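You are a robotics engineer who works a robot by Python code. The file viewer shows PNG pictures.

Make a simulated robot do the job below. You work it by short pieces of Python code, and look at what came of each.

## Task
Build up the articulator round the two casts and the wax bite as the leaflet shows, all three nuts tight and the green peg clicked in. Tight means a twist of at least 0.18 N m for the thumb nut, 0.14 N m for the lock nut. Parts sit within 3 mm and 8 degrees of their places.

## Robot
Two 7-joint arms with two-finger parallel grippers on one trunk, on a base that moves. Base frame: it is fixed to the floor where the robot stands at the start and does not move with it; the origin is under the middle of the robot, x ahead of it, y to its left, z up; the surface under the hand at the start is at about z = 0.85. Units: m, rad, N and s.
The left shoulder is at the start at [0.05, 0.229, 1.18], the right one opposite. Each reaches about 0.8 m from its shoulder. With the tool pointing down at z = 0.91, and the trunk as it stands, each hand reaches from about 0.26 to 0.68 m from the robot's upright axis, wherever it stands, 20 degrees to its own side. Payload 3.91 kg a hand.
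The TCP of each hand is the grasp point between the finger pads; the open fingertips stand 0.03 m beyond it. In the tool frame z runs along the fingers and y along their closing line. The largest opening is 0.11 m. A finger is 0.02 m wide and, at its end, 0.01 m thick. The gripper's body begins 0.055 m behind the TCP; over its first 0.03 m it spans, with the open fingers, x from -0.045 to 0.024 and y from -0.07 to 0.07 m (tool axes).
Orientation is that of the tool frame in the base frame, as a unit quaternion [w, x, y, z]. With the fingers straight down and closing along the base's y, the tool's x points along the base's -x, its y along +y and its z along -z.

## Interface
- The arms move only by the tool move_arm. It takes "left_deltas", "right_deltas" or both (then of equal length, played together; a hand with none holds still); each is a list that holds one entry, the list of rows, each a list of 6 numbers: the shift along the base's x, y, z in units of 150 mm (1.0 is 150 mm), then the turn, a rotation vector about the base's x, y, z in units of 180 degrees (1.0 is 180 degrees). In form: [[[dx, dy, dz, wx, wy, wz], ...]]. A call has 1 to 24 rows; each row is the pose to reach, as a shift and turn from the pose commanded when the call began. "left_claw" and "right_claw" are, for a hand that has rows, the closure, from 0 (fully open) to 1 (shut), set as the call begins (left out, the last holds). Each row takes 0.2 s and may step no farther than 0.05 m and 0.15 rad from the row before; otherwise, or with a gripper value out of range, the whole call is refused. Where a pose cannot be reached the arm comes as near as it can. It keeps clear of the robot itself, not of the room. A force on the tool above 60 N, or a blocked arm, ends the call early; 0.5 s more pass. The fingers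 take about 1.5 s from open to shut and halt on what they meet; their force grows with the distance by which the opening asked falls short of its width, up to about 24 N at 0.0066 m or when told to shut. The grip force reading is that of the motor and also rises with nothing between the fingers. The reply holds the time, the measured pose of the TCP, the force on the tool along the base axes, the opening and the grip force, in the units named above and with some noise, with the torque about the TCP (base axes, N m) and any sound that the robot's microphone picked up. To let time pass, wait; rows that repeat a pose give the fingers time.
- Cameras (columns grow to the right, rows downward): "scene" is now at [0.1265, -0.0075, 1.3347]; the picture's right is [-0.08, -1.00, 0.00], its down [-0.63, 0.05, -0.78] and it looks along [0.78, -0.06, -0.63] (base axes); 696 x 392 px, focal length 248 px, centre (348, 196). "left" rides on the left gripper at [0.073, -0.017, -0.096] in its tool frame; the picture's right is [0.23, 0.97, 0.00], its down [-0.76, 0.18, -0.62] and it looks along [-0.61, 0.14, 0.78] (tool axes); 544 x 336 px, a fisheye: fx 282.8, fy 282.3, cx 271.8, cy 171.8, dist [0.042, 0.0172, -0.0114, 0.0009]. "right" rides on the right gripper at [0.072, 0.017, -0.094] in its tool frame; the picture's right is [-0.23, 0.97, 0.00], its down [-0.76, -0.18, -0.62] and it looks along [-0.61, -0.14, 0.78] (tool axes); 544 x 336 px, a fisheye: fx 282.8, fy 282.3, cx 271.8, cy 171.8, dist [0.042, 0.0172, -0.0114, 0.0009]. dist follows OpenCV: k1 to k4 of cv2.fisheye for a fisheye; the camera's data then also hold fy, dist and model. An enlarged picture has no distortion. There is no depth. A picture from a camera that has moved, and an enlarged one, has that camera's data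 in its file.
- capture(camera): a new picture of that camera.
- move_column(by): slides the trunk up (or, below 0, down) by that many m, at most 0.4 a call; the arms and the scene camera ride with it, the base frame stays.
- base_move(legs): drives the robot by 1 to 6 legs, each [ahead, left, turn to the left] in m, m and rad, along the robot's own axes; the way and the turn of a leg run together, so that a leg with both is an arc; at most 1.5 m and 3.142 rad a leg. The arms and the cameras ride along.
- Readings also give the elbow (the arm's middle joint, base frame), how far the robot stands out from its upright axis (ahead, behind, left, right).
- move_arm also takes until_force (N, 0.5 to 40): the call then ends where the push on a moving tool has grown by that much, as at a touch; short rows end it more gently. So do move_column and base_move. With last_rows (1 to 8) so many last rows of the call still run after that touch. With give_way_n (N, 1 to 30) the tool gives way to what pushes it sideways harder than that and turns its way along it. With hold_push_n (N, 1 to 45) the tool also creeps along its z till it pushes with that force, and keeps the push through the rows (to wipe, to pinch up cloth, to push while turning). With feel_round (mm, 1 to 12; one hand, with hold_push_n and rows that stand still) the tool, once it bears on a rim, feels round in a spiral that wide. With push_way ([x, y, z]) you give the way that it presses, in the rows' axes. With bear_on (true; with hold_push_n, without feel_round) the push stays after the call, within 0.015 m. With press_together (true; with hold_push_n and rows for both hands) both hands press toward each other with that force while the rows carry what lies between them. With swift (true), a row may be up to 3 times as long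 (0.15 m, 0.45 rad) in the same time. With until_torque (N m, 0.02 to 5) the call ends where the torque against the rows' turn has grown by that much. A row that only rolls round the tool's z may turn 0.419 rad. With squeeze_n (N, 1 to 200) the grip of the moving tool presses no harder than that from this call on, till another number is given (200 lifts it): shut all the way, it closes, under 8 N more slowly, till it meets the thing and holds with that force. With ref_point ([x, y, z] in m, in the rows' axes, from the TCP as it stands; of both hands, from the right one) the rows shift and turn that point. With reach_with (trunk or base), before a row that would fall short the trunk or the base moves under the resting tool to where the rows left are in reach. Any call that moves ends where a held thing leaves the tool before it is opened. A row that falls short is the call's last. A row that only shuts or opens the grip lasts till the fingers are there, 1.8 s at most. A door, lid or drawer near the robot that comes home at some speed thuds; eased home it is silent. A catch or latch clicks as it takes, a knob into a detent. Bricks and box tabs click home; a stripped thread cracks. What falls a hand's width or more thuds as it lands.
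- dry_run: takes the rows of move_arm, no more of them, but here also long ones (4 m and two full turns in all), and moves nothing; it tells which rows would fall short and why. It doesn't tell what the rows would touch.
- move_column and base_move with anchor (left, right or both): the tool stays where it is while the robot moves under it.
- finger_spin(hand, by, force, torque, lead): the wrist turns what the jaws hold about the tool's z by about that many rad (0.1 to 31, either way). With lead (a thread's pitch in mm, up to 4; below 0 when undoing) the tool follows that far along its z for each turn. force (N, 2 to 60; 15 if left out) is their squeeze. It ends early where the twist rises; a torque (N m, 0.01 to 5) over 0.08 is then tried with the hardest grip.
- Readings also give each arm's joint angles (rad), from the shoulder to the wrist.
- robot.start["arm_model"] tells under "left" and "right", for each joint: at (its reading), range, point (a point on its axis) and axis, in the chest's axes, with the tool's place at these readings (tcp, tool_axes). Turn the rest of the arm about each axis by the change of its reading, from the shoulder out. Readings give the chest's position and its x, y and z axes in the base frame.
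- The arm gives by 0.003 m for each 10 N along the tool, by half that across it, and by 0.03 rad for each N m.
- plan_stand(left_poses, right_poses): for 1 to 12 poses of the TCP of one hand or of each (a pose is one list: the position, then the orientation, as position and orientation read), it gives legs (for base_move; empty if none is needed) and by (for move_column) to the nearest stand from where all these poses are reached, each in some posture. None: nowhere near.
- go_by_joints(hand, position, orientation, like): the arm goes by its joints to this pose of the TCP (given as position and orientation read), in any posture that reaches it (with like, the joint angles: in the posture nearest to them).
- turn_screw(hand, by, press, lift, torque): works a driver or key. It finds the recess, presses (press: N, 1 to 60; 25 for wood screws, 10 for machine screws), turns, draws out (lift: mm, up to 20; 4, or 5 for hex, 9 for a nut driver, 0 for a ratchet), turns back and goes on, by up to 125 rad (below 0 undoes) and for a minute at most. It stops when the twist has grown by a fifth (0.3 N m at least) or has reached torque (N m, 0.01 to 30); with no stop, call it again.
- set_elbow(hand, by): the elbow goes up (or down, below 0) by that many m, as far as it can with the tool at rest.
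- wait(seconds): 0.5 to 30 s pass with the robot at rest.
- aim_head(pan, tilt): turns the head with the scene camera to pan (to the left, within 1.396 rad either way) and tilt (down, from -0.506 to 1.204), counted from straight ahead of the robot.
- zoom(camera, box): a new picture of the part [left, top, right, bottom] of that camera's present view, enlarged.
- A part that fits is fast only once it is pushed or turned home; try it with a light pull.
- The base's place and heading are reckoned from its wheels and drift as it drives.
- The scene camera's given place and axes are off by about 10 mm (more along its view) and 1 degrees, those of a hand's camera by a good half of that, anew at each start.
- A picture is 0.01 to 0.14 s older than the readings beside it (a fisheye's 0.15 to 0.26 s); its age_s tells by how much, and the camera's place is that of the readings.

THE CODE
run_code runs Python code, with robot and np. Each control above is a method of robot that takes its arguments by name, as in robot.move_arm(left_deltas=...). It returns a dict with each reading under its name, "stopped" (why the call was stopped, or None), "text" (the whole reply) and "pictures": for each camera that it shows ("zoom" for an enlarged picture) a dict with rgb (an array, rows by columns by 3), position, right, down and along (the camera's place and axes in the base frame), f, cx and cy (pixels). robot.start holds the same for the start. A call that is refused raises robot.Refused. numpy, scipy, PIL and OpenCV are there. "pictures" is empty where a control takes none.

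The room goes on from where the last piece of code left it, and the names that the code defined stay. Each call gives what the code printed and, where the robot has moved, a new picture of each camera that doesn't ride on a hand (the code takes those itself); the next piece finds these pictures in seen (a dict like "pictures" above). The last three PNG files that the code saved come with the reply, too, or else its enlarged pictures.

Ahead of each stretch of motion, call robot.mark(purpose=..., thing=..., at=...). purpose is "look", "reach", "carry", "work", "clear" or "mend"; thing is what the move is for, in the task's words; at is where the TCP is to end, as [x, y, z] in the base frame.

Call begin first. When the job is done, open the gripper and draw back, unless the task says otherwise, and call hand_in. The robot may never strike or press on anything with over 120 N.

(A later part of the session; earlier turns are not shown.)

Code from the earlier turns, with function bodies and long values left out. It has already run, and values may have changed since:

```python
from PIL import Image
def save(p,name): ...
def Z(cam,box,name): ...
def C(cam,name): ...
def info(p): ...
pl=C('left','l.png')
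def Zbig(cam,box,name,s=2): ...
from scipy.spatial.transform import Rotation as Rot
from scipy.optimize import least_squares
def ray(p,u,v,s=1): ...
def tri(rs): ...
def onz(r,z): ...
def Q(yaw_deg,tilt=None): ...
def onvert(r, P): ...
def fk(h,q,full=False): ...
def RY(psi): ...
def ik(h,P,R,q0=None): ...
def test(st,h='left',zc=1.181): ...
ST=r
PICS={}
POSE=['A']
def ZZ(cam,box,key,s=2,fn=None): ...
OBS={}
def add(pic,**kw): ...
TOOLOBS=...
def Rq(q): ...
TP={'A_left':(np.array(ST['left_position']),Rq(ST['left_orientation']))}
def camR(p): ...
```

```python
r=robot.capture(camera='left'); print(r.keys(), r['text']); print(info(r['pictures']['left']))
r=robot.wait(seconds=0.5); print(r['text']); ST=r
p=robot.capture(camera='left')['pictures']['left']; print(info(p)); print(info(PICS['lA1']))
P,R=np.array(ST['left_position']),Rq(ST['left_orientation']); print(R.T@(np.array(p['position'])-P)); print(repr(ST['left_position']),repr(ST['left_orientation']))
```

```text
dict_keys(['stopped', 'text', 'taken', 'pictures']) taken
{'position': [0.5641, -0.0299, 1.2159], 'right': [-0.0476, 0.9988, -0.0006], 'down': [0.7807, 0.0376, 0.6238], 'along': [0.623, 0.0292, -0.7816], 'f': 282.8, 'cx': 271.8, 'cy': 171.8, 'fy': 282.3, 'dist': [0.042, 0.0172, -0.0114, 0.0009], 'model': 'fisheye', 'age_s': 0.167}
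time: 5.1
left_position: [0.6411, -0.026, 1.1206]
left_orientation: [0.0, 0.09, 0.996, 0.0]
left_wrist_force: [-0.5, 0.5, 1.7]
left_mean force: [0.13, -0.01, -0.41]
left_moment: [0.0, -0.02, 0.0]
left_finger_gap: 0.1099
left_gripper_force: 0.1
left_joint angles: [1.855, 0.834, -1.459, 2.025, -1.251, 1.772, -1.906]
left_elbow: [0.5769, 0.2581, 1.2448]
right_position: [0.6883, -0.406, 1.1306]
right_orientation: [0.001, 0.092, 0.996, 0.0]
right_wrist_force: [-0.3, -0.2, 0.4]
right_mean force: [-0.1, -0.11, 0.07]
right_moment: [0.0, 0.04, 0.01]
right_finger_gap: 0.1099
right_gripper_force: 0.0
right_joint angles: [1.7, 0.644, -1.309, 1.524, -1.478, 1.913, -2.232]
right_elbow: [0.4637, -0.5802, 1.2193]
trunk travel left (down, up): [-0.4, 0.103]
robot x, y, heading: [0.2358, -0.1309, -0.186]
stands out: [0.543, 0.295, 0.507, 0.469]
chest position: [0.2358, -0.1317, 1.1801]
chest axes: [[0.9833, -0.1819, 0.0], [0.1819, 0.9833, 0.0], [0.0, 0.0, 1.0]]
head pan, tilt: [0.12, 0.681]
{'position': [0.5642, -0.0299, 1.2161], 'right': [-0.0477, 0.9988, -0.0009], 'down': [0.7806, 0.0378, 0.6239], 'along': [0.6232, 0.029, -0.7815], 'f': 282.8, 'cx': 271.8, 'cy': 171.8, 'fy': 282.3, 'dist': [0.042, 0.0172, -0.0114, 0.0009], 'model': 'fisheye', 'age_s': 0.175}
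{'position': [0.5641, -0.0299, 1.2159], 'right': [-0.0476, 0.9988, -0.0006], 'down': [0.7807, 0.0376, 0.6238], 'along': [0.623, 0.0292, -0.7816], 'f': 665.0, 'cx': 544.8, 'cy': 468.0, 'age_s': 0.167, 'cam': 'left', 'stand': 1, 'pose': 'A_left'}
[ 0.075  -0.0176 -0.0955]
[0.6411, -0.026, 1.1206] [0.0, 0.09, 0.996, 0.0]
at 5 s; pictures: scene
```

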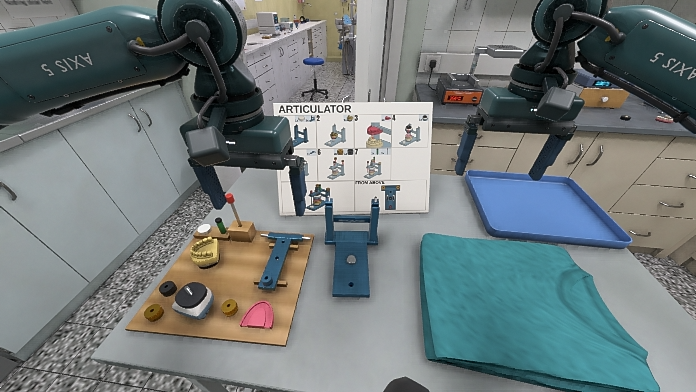

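```python
from scipy.sparse import lil_matrix
# fixed transform tool -> given left camera
p0=pl; R0=Rq([0.0005,0,1,0]); TC_R=RY(0).T@camR(pl); TC_t=np.array([0.0740,-0.0170,-0.0956])
P_,R_=np.array(ST['left_position']),Rq(ST['left_orientation']); TC_R2=R_.T@camR(PICS['lA1'])
print(Rot.from_matrix(TC_R.T@TC_R2).as_rotvec())
TC_R=Rot.from_matrix([TC_R,TC_R2]).mean().as_matrix()
def toolpose(p):
    R=camR(p)@TC_R.T; return np.array(p['position'])-R@TC_t,R
CAL={'scene':np.zeros(6),'left':np.zeros(6),'right':np.zeros(6),'odo':np.zeros(3),'w':np.array([0.0092])}
def campose(p,cal=None):
    cal=cal or CAL
    c=cal[p['cam']]; R=camR(p); o=np.array(p['position'])+R@c[:3]; R=R@Rot.from_rotvec(c[3:]).as_matrix()
    if p['stand']==0:
        d=cal['odo']; Rz=Rot.from_rotvec([0,0,d[2]]).as_matrix(); o=Rz@o+[d[0],d[1],0]; R=Rz@R
    return o,R
def proj(p,X,s=2,cal=None,cp=None):
    o,R=cp or campose(p,cal); Y=(np.asarray(X,float)-o)@R
    u=p['f']*Y[...,0]/Y[...,2]+p['cx']; v=p['f']*Y[...,1]/Y[...,2]+p['cy']
    return np.stack([(u+0.5)*s-0.5,(v+0.5)*s-0.5],-1)
def cray(p,u,v,s=2):
    if isinstance(p,str): p=PICS[p]
    o,R=campose(p); u=(u+0.5)/s-0.5; v=(v+0.5)/s-0.5
    d=R@np.array([(u-p['cx'])/p['f'],(v-p['cy'])/p['f'],1]); return o,d/np.linalg.norm(d)
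PT={}; SAMEZ=[['hole','bFL','bFR'],['black','brass1','brass2'],['bdFR','bdNL'],['uaR','uaM','uaNL','uaNR'],['stL','stR'],['cFL','cFR'],['blkNR','blkNL','blkFR'],['pLo','pLi','pRi','pRo']]
ZFIX={}
def BA(verbose=True):
    names=sorted({n for _,n in OBS}); cnt={n:len({PICS[k]['pose'] for k,m in OBS if m==n}) for n in names}; names=[n for n in names if cnt[n]>1]
    for n in names:
        if n not in PT: PT[n]=tri([cray(k,*uv) for (k,m),uv in OBS.items() if m==n])[0]
    idx={n:i for i,n in enumerate(names)}
    obs=[(k,n,uv) for (k,n),uv in OBS.items() if n in idx]
    pics=sorted({k for k,_,_ in obs}|{k for k,_,_ in TOOLOBS})
    poses=sorted({PICS[k]['pose'] for k in pics}); pidx={q:i for i,q in enumerate(poses)}; NP=len(poses)
    by={k:([idx[n] for kk,n,_ in obs if kk==k],np.array([uv for kk,n,uv in obs if kk==k],float).reshape(-1,2),[n for kk,n,_ in obs if kk==k]) for k in pics}
    def unpack(x): return {'scene':x[0:6],'left':x[6:12],'right':x[12:18],'odo':x[18:21],'w':x[21:22]},x[22:22+6*NP].reshape(-1,6),x[22+6*NP:].reshape(-1,3)
    def res(x,lab=None):
        cal,pe,X=unpack(x); out=[]
        for k in pics:
            p=PICS[k]; o,R=campose(p,cal); e=pe[pidx[p['pose']]]; o2=o+e[:3]; R2=R@Rot.from_rotvec(e[3:]).as_matrix()
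            ii,uv,ns=by[k]
            if len(ii):
                r=(proj(p,X[ii],cp=(o2,R2))-uv); sig=np.array([3.0 if n in('key','white','green','red') else 1.5 for n in ns])[:,None]
                out.append((r/sig).ravel())
                if lab is not None: lab+= [(k,n,np.round(q,1)) for n,q in zip(ns,r)]
        for k,uv,Xt in TOOLOBS:
            p=PICS[k]; P,R=toolpose(PICS[p.get('lp',k)]); Xt=np.array(Xt,float); Xt[0]=np.sign(Xt[0])*cal['w'][0]
            r=proj(p,P+R@Xt,cal=cal)-uv; out.append(r/4.0)
            if lab is not None: lab.append((k,'tip',np.round(r,1)))
        for gz in SAMEZ:
            gz=[idx[n] for n in gz if n in idx]
            if len(gz)>1: out.append((X[gz,2]-X[gz,2].mean())/0.0003)
        for n,z in ZFIX.items(): out.append([(X[idx[n],2]-z)/0.0004])
        out+= [cal['scene'][:3]/0.012,cal['scene'][3:]/0.017,cal['left'][:3]/0.006,cal['left'][3:]/0.01,cal['right'][:3]/0.006,cal['right'][3:]/0.01,cal['odo']/[0.01,0.01,0.01],(cal['w']-0.0095)/0.001,(pe/[.0002,.0002,.0002,.0005,.0005,.0005]).ravel()]
        return np.concatenate(out)
    x0=np.r_[CAL['scene'],CAL['left'],CAL['right'],CAL['odo'],CAL['w'],np.zeros(6*NP),np.concatenate([PT[n] for n in names])]
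    s=least_squares(res,x0,x_scale=0.001,loss='soft_l1',f_scale=2.0)
    cal,pe,X=unpack(s.x); CAL.update({k:v.copy() for k,v in cal.items()})
    for n in names: PT[n]=X[idx[n]].copy()
    lab=[]; res(s.x,lab)
    cov=np.linalg.pinv(s.jac.T@s.jac); sd=np.sqrt(np.diag(cov))
    if verbose:
        for k in CAL: print(k,np.round(CAL[k]*1000,1))
        print('sd',np.round(sd[:22]*1000,1))
        print('rms',np.sqrt(np.mean([np.sum(q**2) for _,_,q in lab])),'big:',[(k,n,q.tolist()) for k,n,q in lab if np.hypot(*q)>4])
        print('pose dev',{q:np.round(pe[pidx[q]]*1000,1).tolist() for q in poses if np.abs(pe[pidx[q]]*1000).max()>0.6})
    if verbose==True:
        for n in names: print(n,PT[n],np.round(sd[22+6*NP+3*idx[n]:][:3]*1000,1))
import time; t=time.time(); BA(); print(time.time()-t)
```

```text
[-0.0014 -0.0013  0.0028]
scene [-3.   4.4 -1.2  0.5  7.1  0.9]
left [ 5.2  5.3  0.4 -2.5 -2.4  1.7]
right [-4.1  6.6 -7.5  5.   4.1 -9.1]
odo [-10.8   4.1   6.1]
w [9.4]
sd [1.9 1.3 2.2 2.1 3.4 2.2 0.5 0.5 0.5 3.1 3.1 2.3 2.9 1.8 1.5 2.3 3.  2.7 2.5 2.  1.3 0.2]
rms 3.116482237790156 big: [('f', 'waxL', [-0.9, 10.6]), ('lA1', 'cFL', [3.5, 3.8]), ('rA1', 'bdFR', [-2.4, 29.7]), ('sA2', 'waxL', [0.2, 6.3])]
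pose dev {'A_left': [-0.2, 0.1, -0.1, 0.7, 0.2, 0.2], 'start_left': [0.2, -0.0, 0.1, -0.7, -0.2, -0.2]}
bFL [ 0.6322 -0.1263  0.8521] [1.2 1.1 3.5]
bFR [ 0.6259 -0.2035  0.852 ] [1.3 1.7 3.5]
bdFR [ 0.8053 -0.0813  0.8459] [2.5 1.  3.5]
bdNL [0.5917 0.2627 0.8454] [1.1 2.8 3.5]
black [0.6657 0.2164 0.8627] [1.4 2.4 3.3]
blkFR [0.8227 0.0699 0.8856] [2.7 1.3 3.2]
blkNL [0.7969 0.1253 0.8856] [2.6 1.7 3.2]
blkNR [0.7889 0.0752 0.8855] [2.4 1.3 3.1]
brass1 [0.6151 0.2178 0.8629] [1.1 2.4 3.3]
brass2 [0.6155 0.0752 0.8626] [0.9 1.1 3.3]
cFL [ 0.7747 -0.11    0.8517] [2.3 1.1 3.4]
cFR [ 0.7632 -0.2434  0.8517] [2.2 2.1 3.4]
green [0.8177 0.1491 0.903 ] [3.4 2.2 3.4]
hole [ 0.6513 -0.167   0.8523] [1.4 1.4 3.5]
key [ 0.712  -0.1723  0.859 ] [1.9 1.5 3.5]
pLi [ 0.7738 -0.1317  0.9656] [2.1 1.2 2.4]
pLo [ 0.7751 -0.116   0.9656] [2.1 1.  2.4]
pRi [ 0.7664 -0.2224  0.9654] [2.1 1.9 2.4]
pRo [ 0.7644 -0.2379  0.9657] [2.1 2.  2.4]
red [0.8113 0.0987 0.9815] [3.  1.6 2.6]
stL [ 0.7961 -0.1257  0.9793] [2.3 1.1 2.3]
stR [ 0.7868 -0.2319  0.9793] [2.3 2.  2.3]
studtop [0.6262 0.1389 0.9167] [1.  1.7 2.9]
uaF [0.659  0.0071 0.8829] [1.2 0.6 3.2]
uaM [ 0.7205 -0.0024  0.8666] [1.8 0.7 3.3]
uaNL [0.6501 0.0257 0.8664] [1.2 0.8 3.3]
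uaNR [ 0.6446 -0.0086  0.8665] [1.1 0.6 3.3]
uaR [ 0.7673 -0.0098  0.8666] [2.2 0.8 3.3]
waxL [0.5812 0.0484 0.8513] [0.9 0.9 3.5]
wbNL [0.8121 0.2238 0.8573] [2.7 2.7 3.5]
white [0.8266 0.1987 0.8658] [3.4 2.7 3.7]
13.380955457687378
at 5 s; pictures: none, as the robot has not moved
```

```python
from scipy.interpolate import CubicSpline, PchipInterpolator
for k in [('rA1','bdFR'),('f','waxL'),('sA2','waxL'),('d','waxL'),('lA3','waxL')]: OBS.pop(k,None)
def now():
    p=robot.capture(camera='left')['pictures']['left']; P,R=toolpose(p); return P,R
def yawof(R): return np.degrees(np.arctan2(-R[1,0],-R[0,0]))
PSI=[-10.4]; LOG=[]
def report(r,full=False):
    P,R=now(); y=yawof(R); y+=360*round((PSI[0]-y)/360); PSI[0]=y
    LOG.append((P,np.array(r['left_position']),y))
    print('t',r['time'],'stop:',r['stopped'],'| P',P,'read-P',np.round((np.array(r['left_position'])-P)*1000,1),'psi %.2f'%y,'tilt',np.round(np.degrees(R[:2,2]),2),'| F',r['left_wrist_force'],r.get('left_mean force'),'M',r['left_moment'],'gap',r['left_finger_gap'],'grip',r['left_gripper_force'],'q',r['left_joint angles'],'chest z',r['chest position'][2])
    std=('time','left_','right_','trunk travel','robot x','stands out','chest ','head pan')
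    ex=[l for l in r['text'].split('\n') if not l.startswith(std)]
    if ex: print('   >>',ex)
    return P,R
def rows_for(wps,psi=None,v=0.18,w=0.55,n=None,start=None,turn=(0,1),hold=0):
    P0,R0=start or now(); y0=yawof(R0); y0+=360*round((PSI[0]-y0)/360)
    psi=y0 if psi is None else psi
    W=np.array([P0]+[np.array(x,float) for x in wps]); seg=np.linalg.norm(np.diff(W,axis=0),axis=1)+1e-6
    s=np.r_[0,np.cumsum(seg)]; L=s[-1]
    fcurve=PchipInterpolator(s/L,W,axis=0)
    ang=np.radians(psi-y0); fr=turn[1]-turn[0]
    N=n or int(np.ceil(max(L/v/0.2,abs(ang)/fr/w/0.2,1)+1))
    e0=Rot.from_matrix(R0@RY(y0).T).as_rotvec()
    while True:
        tt=np.arange(1,N+1)/N
        def ease(t,a=0.25):
            t=np.clip(t,0,1); vm=1/(1-a)
            return np.where(t<a,0.5*vm*t*t/a,np.where(t>1-a,1-0.5*vm*(1-t)**2/a,vm*(t-a/2)))
        u=ease(tt); ur=ease((tt-turn[0])/fr,0.12)
        rows=[]
        for a_,b_ in zip(u,ur):
            Rt=Rot.from_rotvec(e0*(1-a_)).as_matrix()@RY(y0+(psi-y0)*b_)
            rv=Rot.from_matrix(Rt@R0.T).as_rotvec()
            if abs(ang*b_)>2.5 and rv[2]*ang<0: rv=rv-2*np.pi*rv/np.linalg.norm(rv)
            rows.append(np.r_[(fcurve(a_)-P0)/0.15,rv/np.pi])
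        A=np.array([np.zeros(6)]+rows); d=np.diff(A,axis=0)
        if np.linalg.norm(d[:,:3],axis=1).max()*0.15<0.049 and np.linalg.norm(d[:,3:],axis=1).max()*np.pi<0.148: break
        N+=1
    rows=[r.tolist() for r in rows]+[rows[-1].tolist()]*hold
    return rows,psi
def go(wps,psi=None,gap=None,dry=False,v=0.18,w=0.55,n=None,turn=(0,1),hold=0,**kw):
    rows,psi=rows_for(wps,psi,v=v,w=w,n=n,turn=turn,hold=hold)
    if dry: print(len(rows),robot.dry_run(left_deltas=[rows[:24]])['text']); return
    if gap is not None: kw['left_claw']=float(np.clip(1-gap/0.11,0,1))
    assert len(rows)<=24,len(rows)
    r=robot.move_arm(left_deltas=[rows],**kw); PSI[0]=psi; report(r); return r
wp=[[0.76,0.16,1.085],[0.822,0.2,1.0]]
go(wp,30,dry=True)
robot.mark(purpose='reach',thing='white disc (incisal table)',at=[0.827,0.199,0.888])
r=go(wp,30,gap=0.052)
POSE[0]='B'
lB=C('left','l.png')
```

```text
11 every row is in reach
t 7.8 stop: None | P [0.8212 0.2013 1.0008] read-P [-0.9  0.   0.1] psi 29.93 tilt [-0.32  0.01] | F [-0.4, -0.8, 0.1] None M [0.01, -0.04, -0.05] gap 0.0517 grip 0.0 q [1.623, 1.056, -1.614, 1.314, -1.545, 1.581, -2.178] chest z 1.1801
   >> ["left joints allow a turn about the tool's z of: [0.698, -5.061]"]
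at 8 s; pictures: scene, l.png
```

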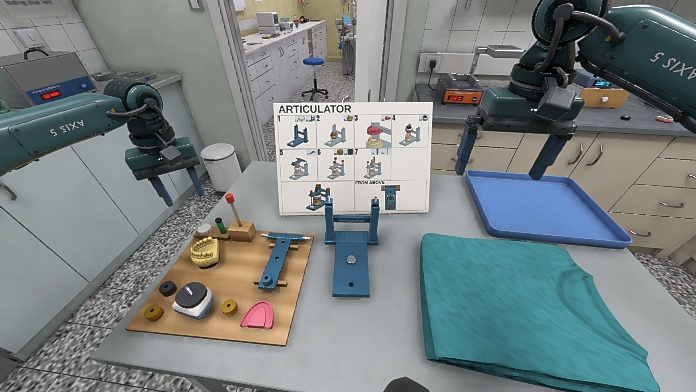

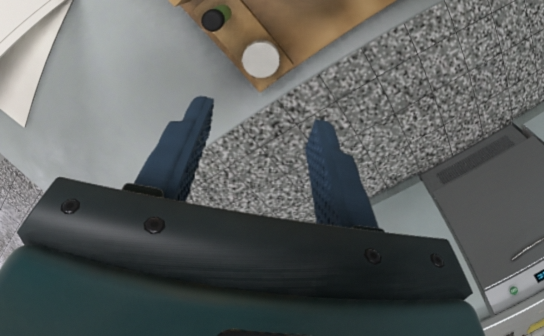

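```python
ZZ('left',[180,0,350,150],'lB1')
ZZ('scene',[140,165,260,250],'sB1')
print(proj(PICS['lB1'],PT['white']),proj(PICS['lB1'],PT['green']))
```

```text
[515.0366 555.2786] [220.4414 293.3679]
at 8 s; pictures: lB1.png, sB1.png
```

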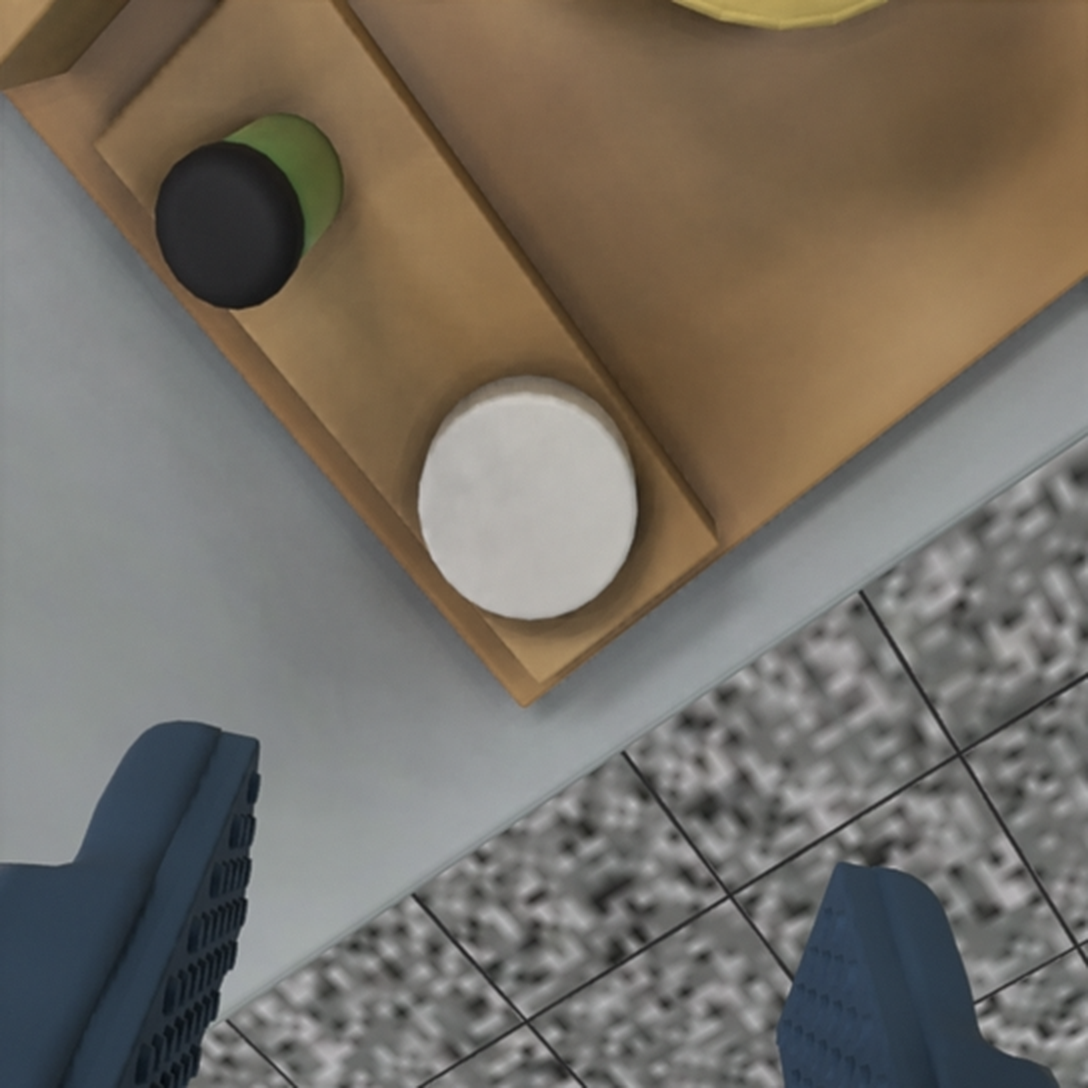

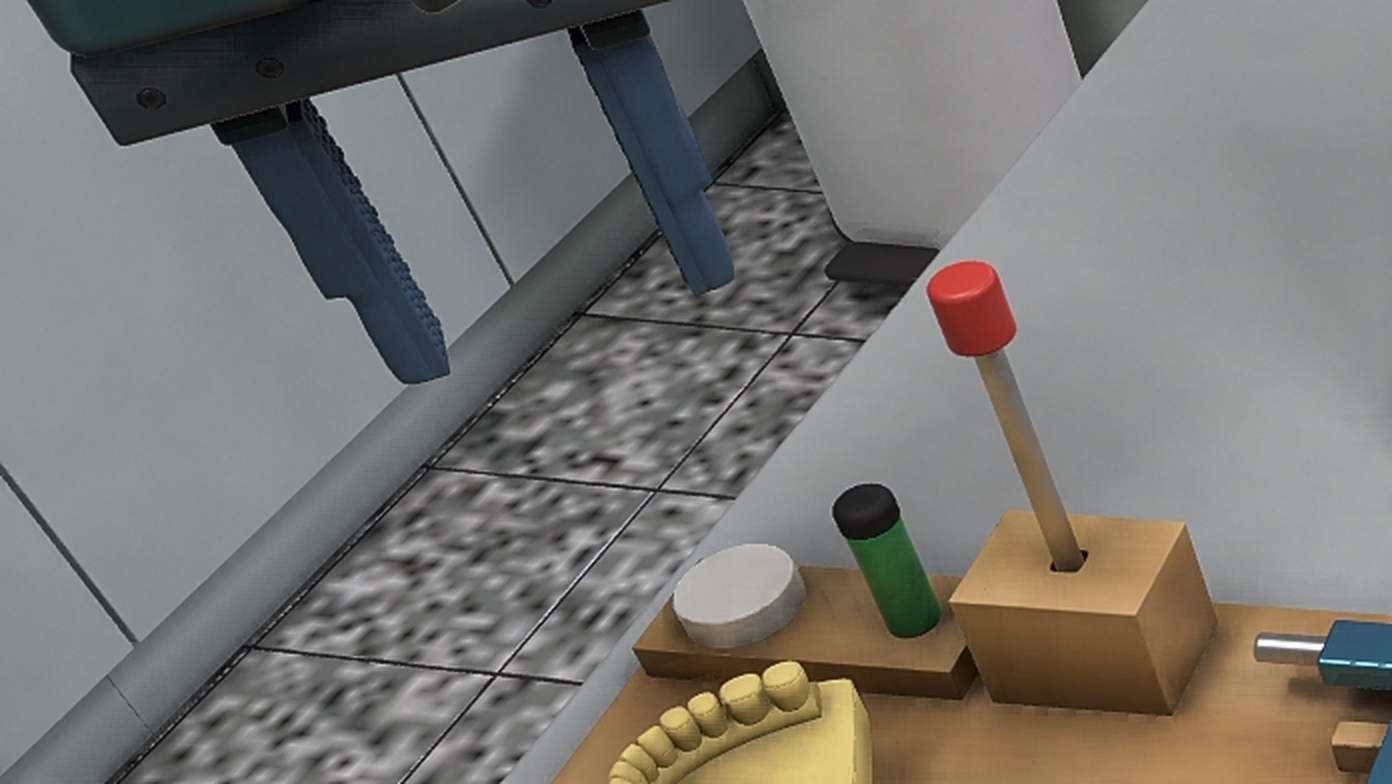

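```python
add('lB1',white=(528,505),green=(226,226),wbNL=(718,543))
TOOLOBS+=[('lB1',(258,739),[0.01,-0.02585,0.03]),('lB1',(838,863),[0.01,0.02585,0.03]),('lB1',(777,1036),[-0.01,0.02585,0.03])]
BA()
```

```text
scene [-5.1  2.5  3.3 -1.2  4.9 -3.8]
left [ 5.1  5.5  0.6 -0.3 -1.1 -2.2]
right [  2.5   5.7  -9.1   6.6   4.9 -15.1]
odo [-7.   0.7  4.6]
w [9.4]
sd [1.1 1.1 1.4 1.9 2.4 1.7 0.4 0.4 0.4 2.6 2.  1.6 1.6 1.3 1.  2.1 2.3 2.  1.1 1.5 1.2 0.2]
rms 1.7144424682966872 big: [('lA1', 'cFL', [3.1, 3.7]), ('lA4', 'tip', [1.1, 4.7]), ('lA4', 'tip', [-0.1, 4.9]), ('lB1', 'tip', [8.3, -0.3]), ('lB1', 'tip', [-4.1, -5.8])]
pose dev {'A_left': [-0.2, 0.1, -0.1, 0.6, 0.3, -0.1]}
bFL [ 0.6308 -0.1248  0.8592] [0.8 0.8 1.6]
bFR [ 0.625  -0.2005  0.8592] [0.9 1.1 1.5]
bdFR [ 0.8021 -0.0799  0.851 ] [1.1 0.8 1.7]
bdNL [0.5897 0.2574 0.851 ] [0.6 1.  1.7]
black [0.6624 0.2117 0.8688] [0.6 0.8 1.7]
blkFR [0.817  0.0685 0.8914] [1.  0.5 1.7]
blkNL [0.7914 0.1228 0.8914] [1.  0.6 1.7]
blkNR [0.7839 0.0736 0.8913] [0.9 0.5 1.7]
brass1 [0.6127 0.2129 0.869 ] [0.5 0.8 1.6]
brass2 [0.6138 0.073  0.8688] [0.5 0.5 1.6]
cFL [ 0.7704 -0.1082  0.8588] [0.9 0.8 1.6]
cFR [ 0.7599 -0.2392  0.8588] [1.  1.3 1.7]
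green [0.8109 0.1459 0.9089] [0.6 0.4 1.5]
hole [ 0.6497 -0.1646  0.8595] [0.8 1.  1.5]
key [ 0.7093 -0.1695  0.866 ] [1.  1.  1.8]
pLi [ 0.7699 -0.1292  0.9705] [0.9 0.8 1.2]
pLo [ 0.7711 -0.1139  0.9705] [0.9 0.7 1.2]
pRi [ 0.7632 -0.2183  0.9703] [1.  1.1 1.3]
pRo [ 0.7614 -0.2335  0.9706] [1.  1.2 1.3]
red [0.8059 0.0969 0.9854] [1.8 0.8 1.9]
stL [ 0.7918 -0.1233  0.9839] [1.  0.7 1.2]
stR [ 0.7834 -0.2275  0.9839] [1.1 1.1 1.2]
studtop [0.624  0.1356 0.922 ] [0.5 0.7 1.5]
uaF [0.6567 0.0063 0.8889] [0.6 0.4 1.6]
uaM [ 0.7168 -0.0029  0.8732] [0.7 0.5 1.6]
uaNL [0.6478 0.0245 0.8729] [0.6 0.4 1.6]
uaNR [ 0.6426 -0.0093  0.873 ] [0.6 0.5 1.6]
uaR [ 0.7627 -0.0099  0.8732] [0.8 0.5 1.6]
wbNL [0.8057 0.2193 0.8635] [0.5 0.5 1.7]
white [0.8186 0.1939 0.8729] [0.7 0.5 1.8]
at 8 s; pictures: none, as the robot has not moved
```

```python
r=go([[0.8190,0.1945,0.96],[0.8186,0.1939,0.918]],30,v=0.1)
POSE[0]='C'
ZZ('left',[170,20,360,190],'lC1')
ZZ('scene',[170,190,250,250],'sC1')
print(proj(PICS['lC1'],PT['white']),proj(PICS['lC1'],PT['green']))
```

```text
t 9.6 stop: None | P [0.8202 0.1928 0.9167] read-P [ 0.8 -0.   0.7] psi 29.96 tilt [ 0.25 -0.03] | F [-0.1, -0.3, -0.4] None M [0.02, 0.01, 0.04] gap 0.0517 grip 0.1 q [1.461, 1.033, -1.641, 1.307, -1.585, 1.391, -2.157] chest z 1.1801
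   >> ["left joints allow a turn about the tool's z of: [0.698, -5.061]"]
[559.2506 625.3926] [130.3739 365.4274]
at 10 s; pictures: scene, lC1.png, sC1.png
```

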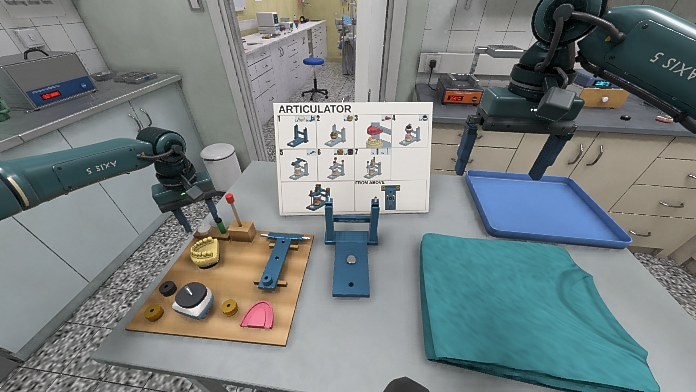

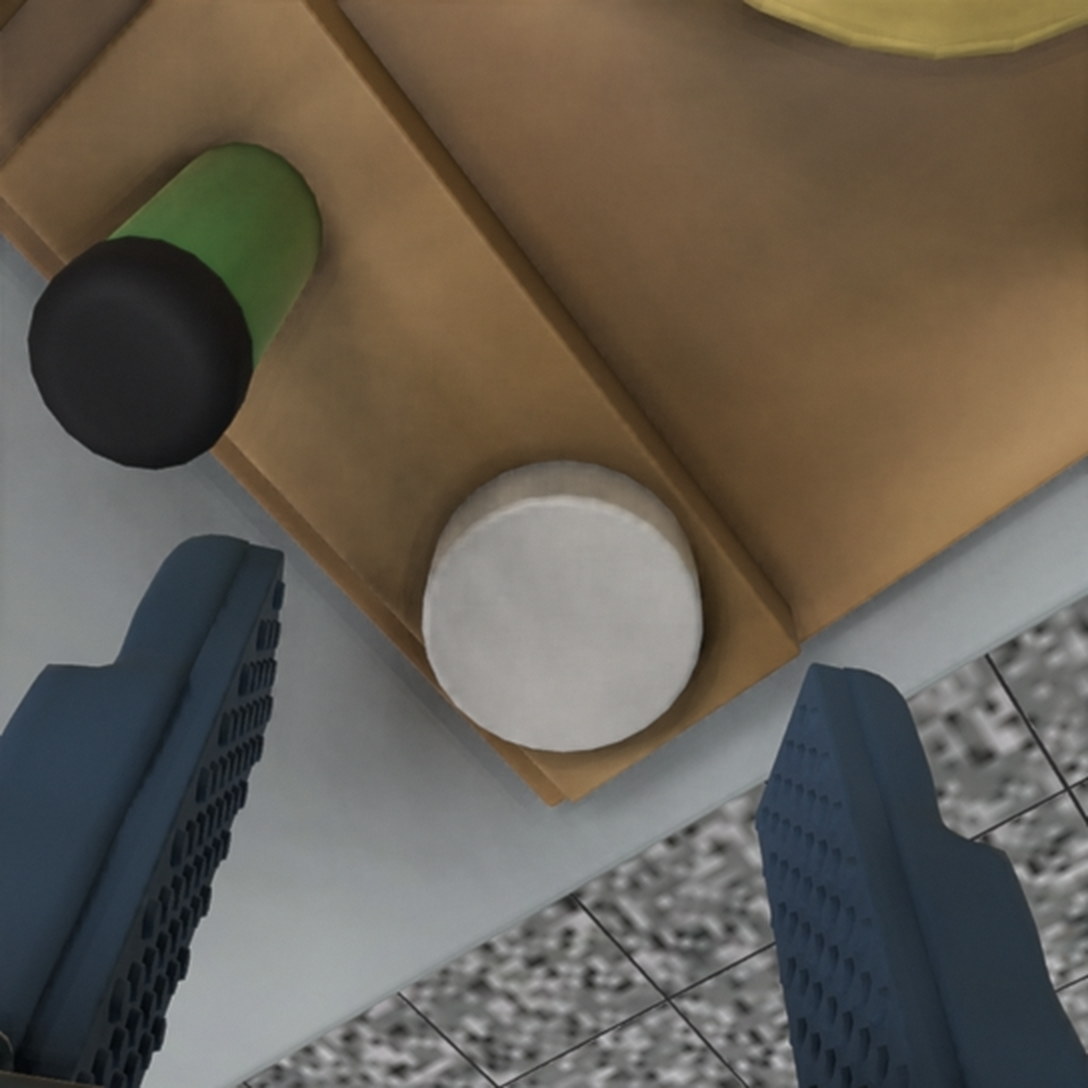

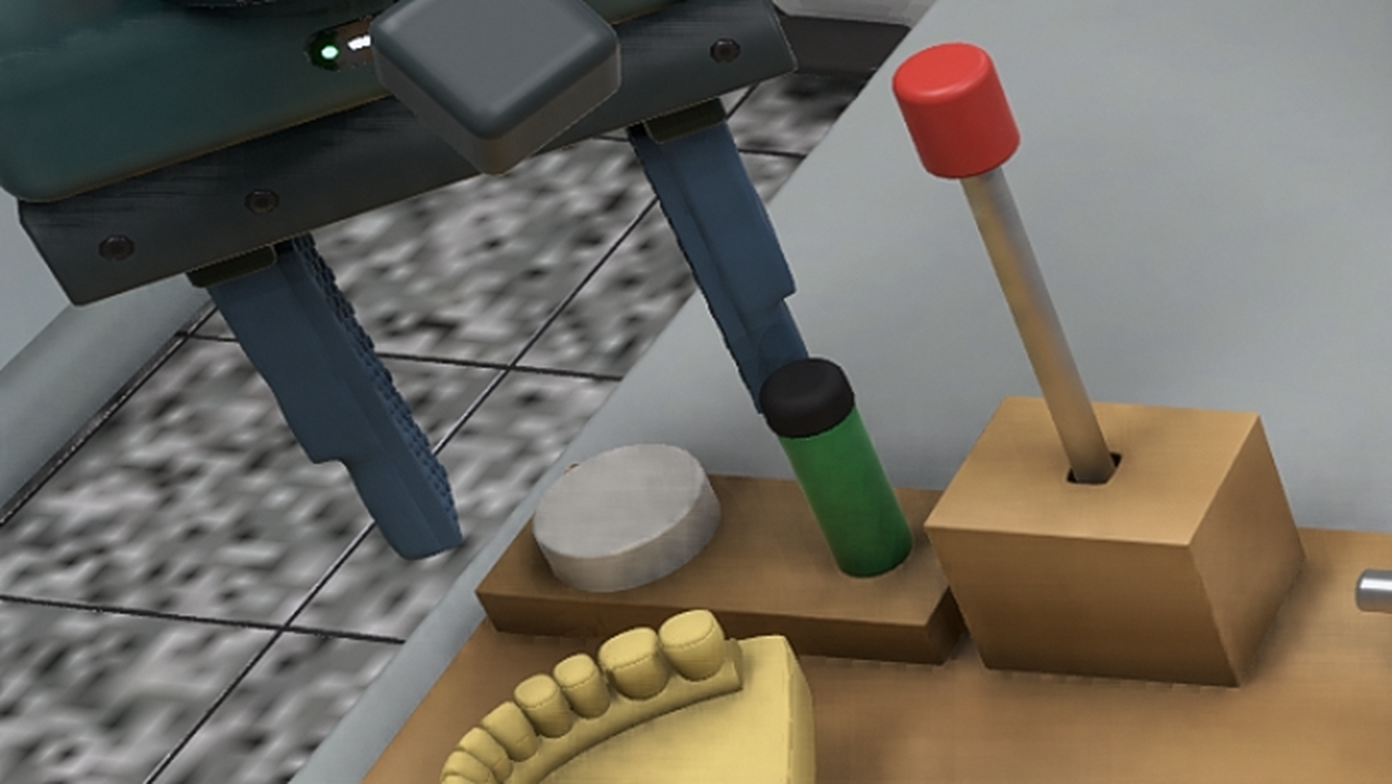

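```python
add('lC1',white=(563,622),green=(133,361),wbNL=(799,652))
add('sC1',white=(620,501),green=(803,384),red=(942,70),wbNL=(476,591),blkNR=(1189,545),blkNL=(925,524),blkFR=(1258,413))
TOOLOBS[:]=[(k,uv,[X[0],X[1]+np.sign(X[1])*0.0007,X[2]]) for k,uv,X in TOOLOBS]
BA(2); print(PT['white'],PT['wbNL'],PT['hole'],PT['green'])
CMD=[np.array([0.8194,0.1926,0.9172]),Rot.from_rotvec([0,-0.0056,0]).as_matrix()@RY(30.07)]
print(np.degrees(CMD[1][:2,2]))
def go(wps,psi=None,gap=None,dry=False,v=0.18,w=0.55,n=None,turn=(0,1),hold=0,fine=False,**kw):
    st=(now()[0],CMD[1]) if fine else (CMD[0].copy(),CMD[1])
    rows,psi=rows_for(wps,psi,v=v,w=w,n=n,turn=turn,hold=hold,start=st)
    if dry: print(len(rows),robot.dry_run(left_deltas=[rows[:24]])['text']); return
    if gap is not None: kw['left_claw']=float(np.clip(1-gap/0.11,0,1))
    assert len(rows)<=24,len(rows)
    r=robot.move_arm(left_deltas=[rows],**kw); PSI[0]=psi; P,R=report(r)
    if r['stopped'] or 'hold_push_n' in kw or 'give_way_n' in kw: CMD[0]=P; CMD[1]=Rot.from_rotvec(np.array(rows[-1][3:])*np.pi).as_matrix()@CMD[1] if not ('give_way_n' in kw) else R
    else: CMD[0]=CMD[0]+np.array(rows[-1][:3])*0.15; CMD[1]=Rot.from_rotvec(np.array(rows[-1][3:])*np.pi).as_matrix()@CMD[1]
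    return r
def grip(gap=0.0,n=1,**kw):
    r=robot.move_arm(left_deltas=[[[0]*6]*n],left_claw=float(np.clip(1-gap/0.11,0,1)),**kw); report(r); return r
```

```text
scene [-5.5  1.8  1.6 -1.4  6.1 -3.1]
left [ 5.3  5.9 -1.4  0.3 -1.9 -1.3]
right [  2.3   5.5 -11.3   6.8   4.2 -14.3]
odo [-6.4  1.1  4.5]
w [9.6]
sd [1.  1.  1.1 1.5 1.7 1.5 0.2 0.3 0.4 1.6 1.3 1.6 1.3 1.2 0.9 1.8 2.  1.9 0.9 1.2 1.2 0.2]
rms 1.443866951297676 big: [('lA1', 'cFL', [3.1, 3.8]), ('lA4', 'tip', [-0.7, 4.1]), ('lB1', 'tip', [-1.0, -5.3])]
pose dev {'A_left': [-0.2, 0.1, -0.1, 0.6, 0.3, -0.1], 'start_scene': [-0.1, 0.1, 0.1, -0.1, -0.6, 0.1]}
[0.8173 0.1933 0.8752] [0.8046 0.2188 0.8656] [ 0.6483 -0.1644  0.8616] [0.8097 0.1453 0.9111]
[0.3209 0.    ]
at 10 s; pictures: none, as the robot has not moved
```

```python
r=go([[0.8173,0.1933,0.8972]],30,fine=True,n=4,until_force=4)
r=grip(0.0,squeeze_n=20)
POSE[0]='D'
ZZ('left',[190,50,340,190],'lD1')
ZZ('scene',[170,190,250,250],'sD1')
```

```text
t 11.4 stop: stopped in row 4 (left hand): the force on the tool changed by as much as was asked; the commanded pose now lies on the row's line, as far along as the tool got | P [0.8184 0.1947 0.9004] read-P [-1.4 -1.3  0.1] psi 29.95 tilt [-0.12  0.13] | F [-0.5, 0.6, 0.4] None M [-0.02, -0.02, -0.04] gap 0.0517 grip 0.0 q [1.428, 1.028, -1.646, 1.299, -1.588, 1.363, -2.161] chest z 1.18
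   >> ["left joints allow a turn about the tool's z of: [0.698, -5.061]", "stopped in row 4 (left hand): the force on the tool changed by as much as was asked; the commanded pose now lies on the row's line, as far along as the tool got"]
t 12.6 stop: None | P [0.8174 0.1943 0.8992] read-P [-0.3 -0.4  1.5] psi 29.91 tilt [-0.3   0.08] | F [-0.5, -0.6, 0.1] [0.09, -0.02, 0.13] M [-0.01, -0.05, -0.01] gap 0.0284 grip 18.4 q [1.428, 1.028, -1.646, 1.299, -1.588, 1.363, -2.162] chest z 1.1801
   >> ["left joints allow a turn about the tool's z of: [0.698, -5.061]"]
at 13 s; pictures: scene, lD1.png, sD1.png
```

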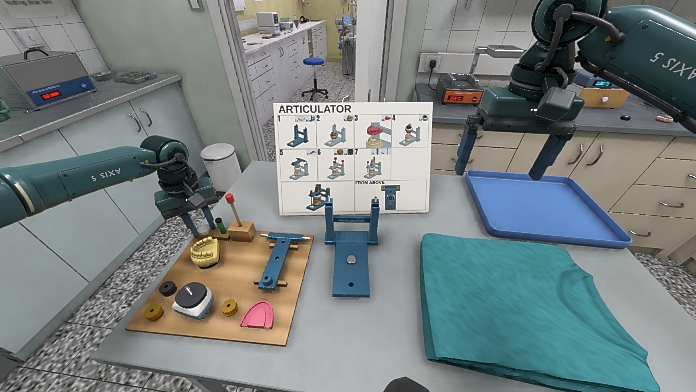

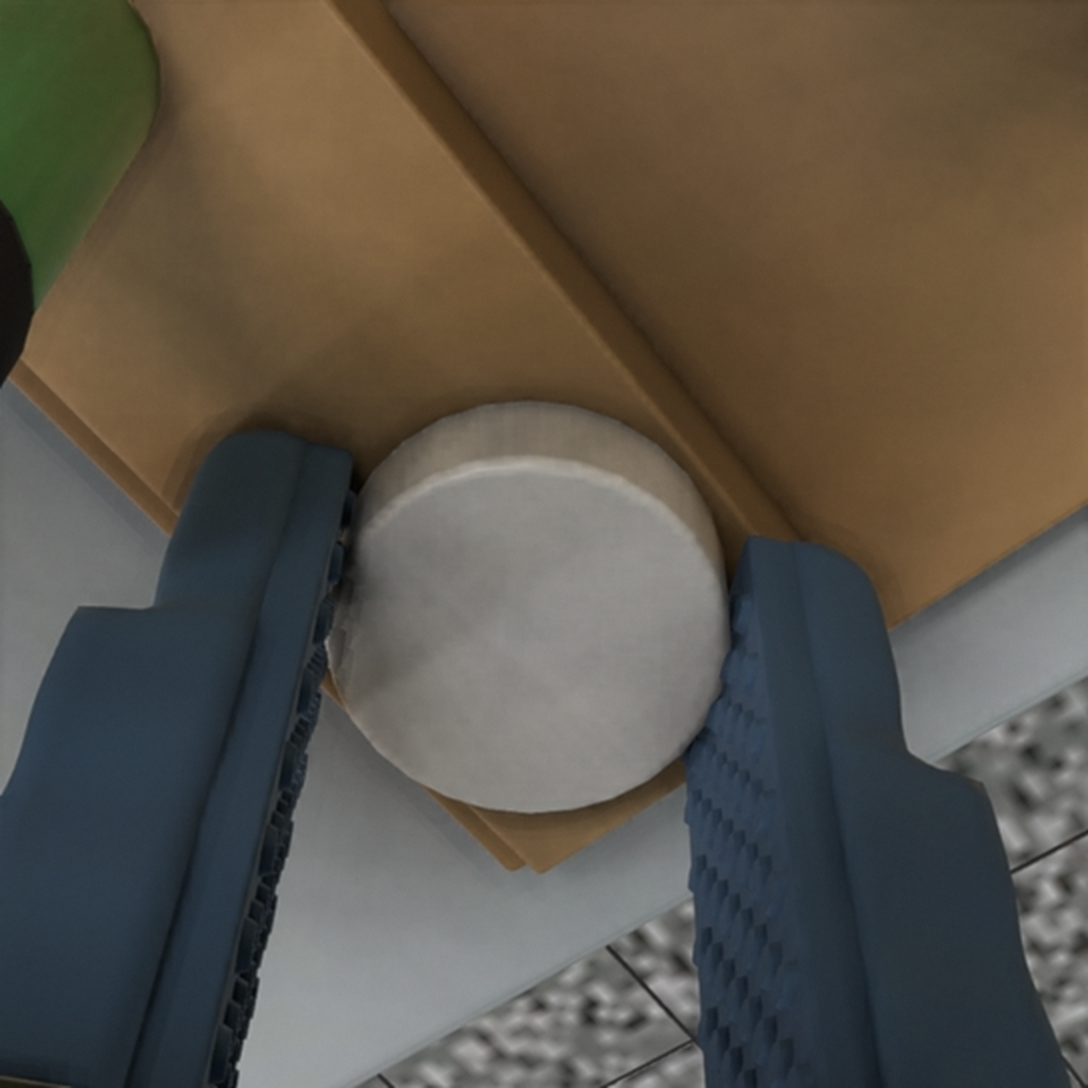

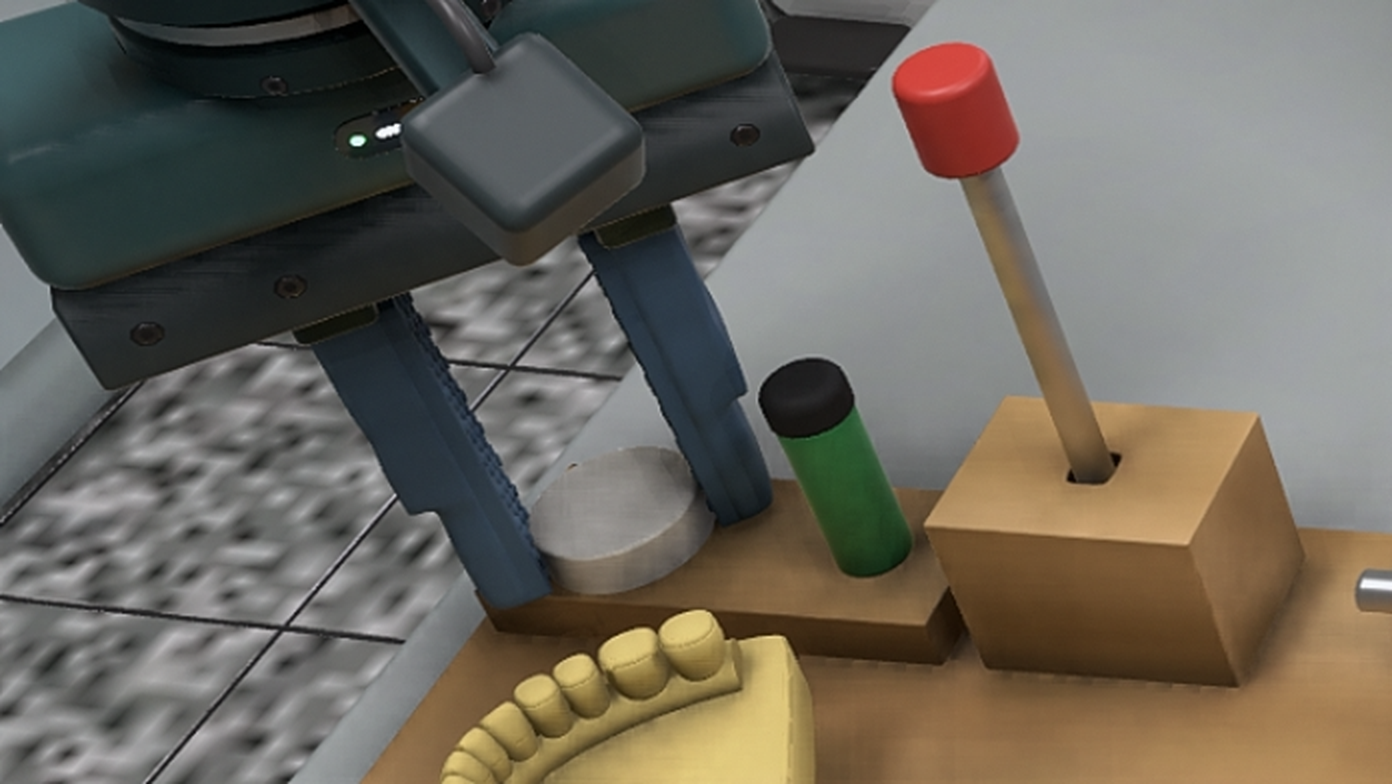

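```python
Qs=[[1.855, 0.834, -1.459, 2.025, -1.251, 1.772, -1.906],[1.623, 1.056, -1.614, 1.314, -1.545, 1.581, -2.178],[1.461, 1.033, -1.641, 1.307, -1.585, 1.391, -2.157],[1.428, 1.028, -1.646, 1.299, -1.588, 1.363, -2.161],[1.428, 1.028, -1.646, 1.299, -1.588, 1.363, -2.162]]
CH=np.array([0.2358,-0.1317,1.1801]); RCH=Rot.from_euler('z',-0.18293).as_matrix()
def FK(q,zc=1.1801):
    p,R=fk('left',q); return CH+[0,0,zc-1.1801]+RCH@p,RCH@R
LL=[(toolpose(PICS['lA1'])[0],np.array(ST['left_position']),0)]+LOG
for q,l in zip(Qs,LL):
    p,R=FK(q); print(p,'cam-FK',np.round((l[0]-p)*1000,1),'read-FK',np.round((l[1]-p)*1000,1),np.round(np.degrees(R[:2,2]),2),round(yawof(R),2))
for i in range(4):
    P,R=now(); print(P,np.round(np.degrees(R[:2,2]),2),yawof(R))
print(r['left_orientation'], r['left_joint angles'], r['left_elbow'])
```

```text
[ 0.6391 -0.0281  1.1207] cam-FK [ 0.9  1.6 -0.3] read-FK [ 2.   2.1 -0.1] [-0.08  0.03] -10.41
[0.8204 0.1992 1.0012] cam-FK [ 0.8  2.1 -0.4] read-FK [-0.1  2.1 -0.3] [-0.11 -0.04] 29.98
[0.8199 0.191  0.9175] cam-FK [ 0.3  1.8 -0.7] read-FK [ 1.1  1.8 -0.1] [ 0.39 -0.04] 30.04
[0.8167 0.1914 0.9005] cam-FK [ 1.8  3.3 -0.1] read-FK [ 0.3  2.  -0. ] [-0.14 -0.02] 29.93
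[0.8167 0.1914 0.9005] cam-FK [ 0.7  2.9 -1.3] read-FK [0.4 2.5 0.2] [-0.14 -0.02] 29.87
[0.8174 0.1943 0.8992] [-0.3   0.08] 29.909228646752243
[0.8174 0.1943 0.8992] [-0.3   0.08] 29.909228646752243
[0.8174 0.1943 0.8992] [-0.3   0.08] 29.909228646752243
[0.8174 0.1943 0.8992] [-0.3   0.08] 29.909228646752243
[-0.002, -0.259, 0.966, 0.0] [1.428, 1.028, -1.646, 1.299, -1.588, 1.363, -2.162] [0.5449, 0.3051, 1.1538]
at 13 s; pictures: none, as the robot has not moved
```

```python
for k in ('sA1','sB1','sC1','sD1'): print(info(PICS[k]))
cpS=campose(PICS['sA1'])
scr={'sB1':[(150,98),(269,68)],'sC1':[(116,247),(261,201),(724,49)],'sD1':[(147,333),(290,286),(744,134)]}
def darkc(key,uv,r=14):
    im=np.asarray(Image.fromarray(np.asarray(PICS[key]['rgb']).astype(np.uint8)).resize((1392,784),Image.LANCZOS)).astype(float).mean(2)
    return im
src={'cam':{'sB1':toolpose(PICS['lB1']),'sC1':toolpose(PICS['lC1']),'sD1':toolpose(PICS['lD1'])},'fk':{'sB1':FK(Qs[1]),'sC1':FK(Qs[2]),'sD1':FK(Qs[4])}}
for nm,sr in src.items():
    def res(x):
        X=x.reshape(3,3); o=[]
        for k,uvs in scr.items():
            P,R=sr[k]
            for i,uv in enumerate(uvs): o+=list(proj(PICS[k],P+R@X[i],cp=cpS)-uv)
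        return np.r_[o,(X[:,0]-0.024)*1000]
    s=least_squares(res,np.array([0.024,0.06,-0.06,0.024,0.03,-0.06,0.024,-0.06,-0.06]),x_scale=0.001); print(nm,s.x,np.round(s.fun,1))
```

```text
{'position': [0.3626, -0.1415, 1.3346], 'right': [-0.0623, -0.9981, -0.0002], 'down': [-0.6278, 0.0394, -0.7774], 'along': [0.7758, -0.0483, -0.6291], 'f': 898.2, 'cx': 340.7, 'cy': 14.5, 'age_s': 0.042, 'cam': 'scene', 'stand': 1, 'pose': 'A_scene'}
{'position': [0.3626, -0.1416, 1.3346], 'right': [-0.0624, -0.9981, 0.0], 'down': [-0.6274, 0.0392, -0.7777], 'along': [0.7762, -0.0485, -0.6286], 'f': 1141.3, 'cx': 1030.5, 'cy': 143.0, 'age_s': 0.034, 'cam': 'scene', 'stand': 1, 'pose': 'B_scene'}
{'position': [0.3626, -0.1415, 1.3346], 'right': [-0.0624, -0.9981, 0.0], 'down': [-0.6275, 0.0392, -0.7777], 'along': [0.7761, -0.0485, -0.6287], 'f': 1616.8, 'cx': 1249.6, 'cy': 39.2, 'age_s': 0.026, 'cam': 'scene', 'stand': 1, 'pose': 'C_scene'}
{'position': [0.3626, -0.1415, 1.3346], 'right': [-0.0624, -0.9981, 0.0], 'down': [-0.6275, 0.0392, -0.7777], 'along': [0.7761, -0.0485, -0.6287], 'f': 1616.8, 'cx': 1249.6, 'cy': 39.2, 'age_s': 0.015, 'cam': 'scene', 'stand': 1, 'pose': 'D_scene'}
cam [ 0.0237  0.0466 -0.0627  0.0235  0.0259 -0.0625  0.0239 -0.0456 -0.0635] [ 1.5 -1.3  1.1 -1.3 -1.1  0.2 -0.6 -0.2 -0.8 -0.8 -0.   0.8 -0.2  1.3  0.8  0.8 -0.3 -0.5 -0.1]
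fk [ 0.0242  0.0478 -0.0634  0.024   0.0271 -0.0631  0.0239 -0.0439 -0.0636] [ 0.2  0.3 -0.2  0.2 -2.1  0.1 -1.7 -0.3 -2.4 -0.1  2.  -0.3  1.9  0.1  2.5  0.2  0.2 -0.  -0.1]
at 13 s; pictures: none, as the robot has not moved
```

```python
def intool(key,uv,zt):
    p=PICS[key]; o,d=cray(p,*uv); P,R=toolpose(p); o=R.T@(o-P); d=R.T@d; return o+d*(zt-o[2])/d[2]
def fitcirc(Pts):
    Pts=np.array(Pts); A=np.c_[2*Pts[:,:2],np.ones(len(Pts))]; s=np.linalg.lstsq(A,(Pts[:,:2]**2).sum(1),rcond=None)[0]; rr=np.sqrt(s[2]+s[0]**2+s[1]**2)
    return s[:2],rr,np.round((np.linalg.norm(Pts[:,:2]-s[:2],axis=1)-rr)*1000,2)
ed=[(530,812),(728,630),(530,457),(400,775),(660,780),(680,515),(385,500)]
print(fitcirc([intool('lD1',uv,0.0242) for uv in ed]))
robot.mark(purpose='carry',thing='white disc (incisal table)',at=[0.648,-0.164,0.897])
P=now()[0]
wp=[P+[0,0,0.03],P+[-0.002,0,0.055],[0.74,0.15,0.995],[0.66,-0.09,0.98],[0.6483,-0.1644,0.918]]
go(wp,-5,dry=True,turn=(0.25,0.9))
r=go(wp,-5,turn=(0.25,0.9))
POSE[0]='E'
lE=C('left','l.png')
ZZ('left',[190,50,350,200],'lE1')
ZZ('scene',[310,235,400,305],'sE1')
```

```text
(array([-0.0003,  0.0001]), np.float64(0.015404951084044926), array([-0.3 , -0.29, -0.13,  0.06,  0.37,  0.19,  0.09]))
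17 every row is in reach
t 16.4 stop: None | P [ 0.6462 -0.1669  0.9169] read-P [-0.8 -0.3 -0.3] psi -4.83 tilt [0.18 0.15] | F [-0.5, 0.2, 0.2] None M [-0.02, -0.01, 0.02] gap 0.0284 grip 19.1 q [1.466, 0.391, -1.676, 1.791, -1.7, 1.452, -1.63] chest z 1.177
   >> ["left joints allow a turn about the tool's z of: [1.222, -4.887]"]
at 16 s; pictures: scene, l.png, lE1.png, sE1.png
```

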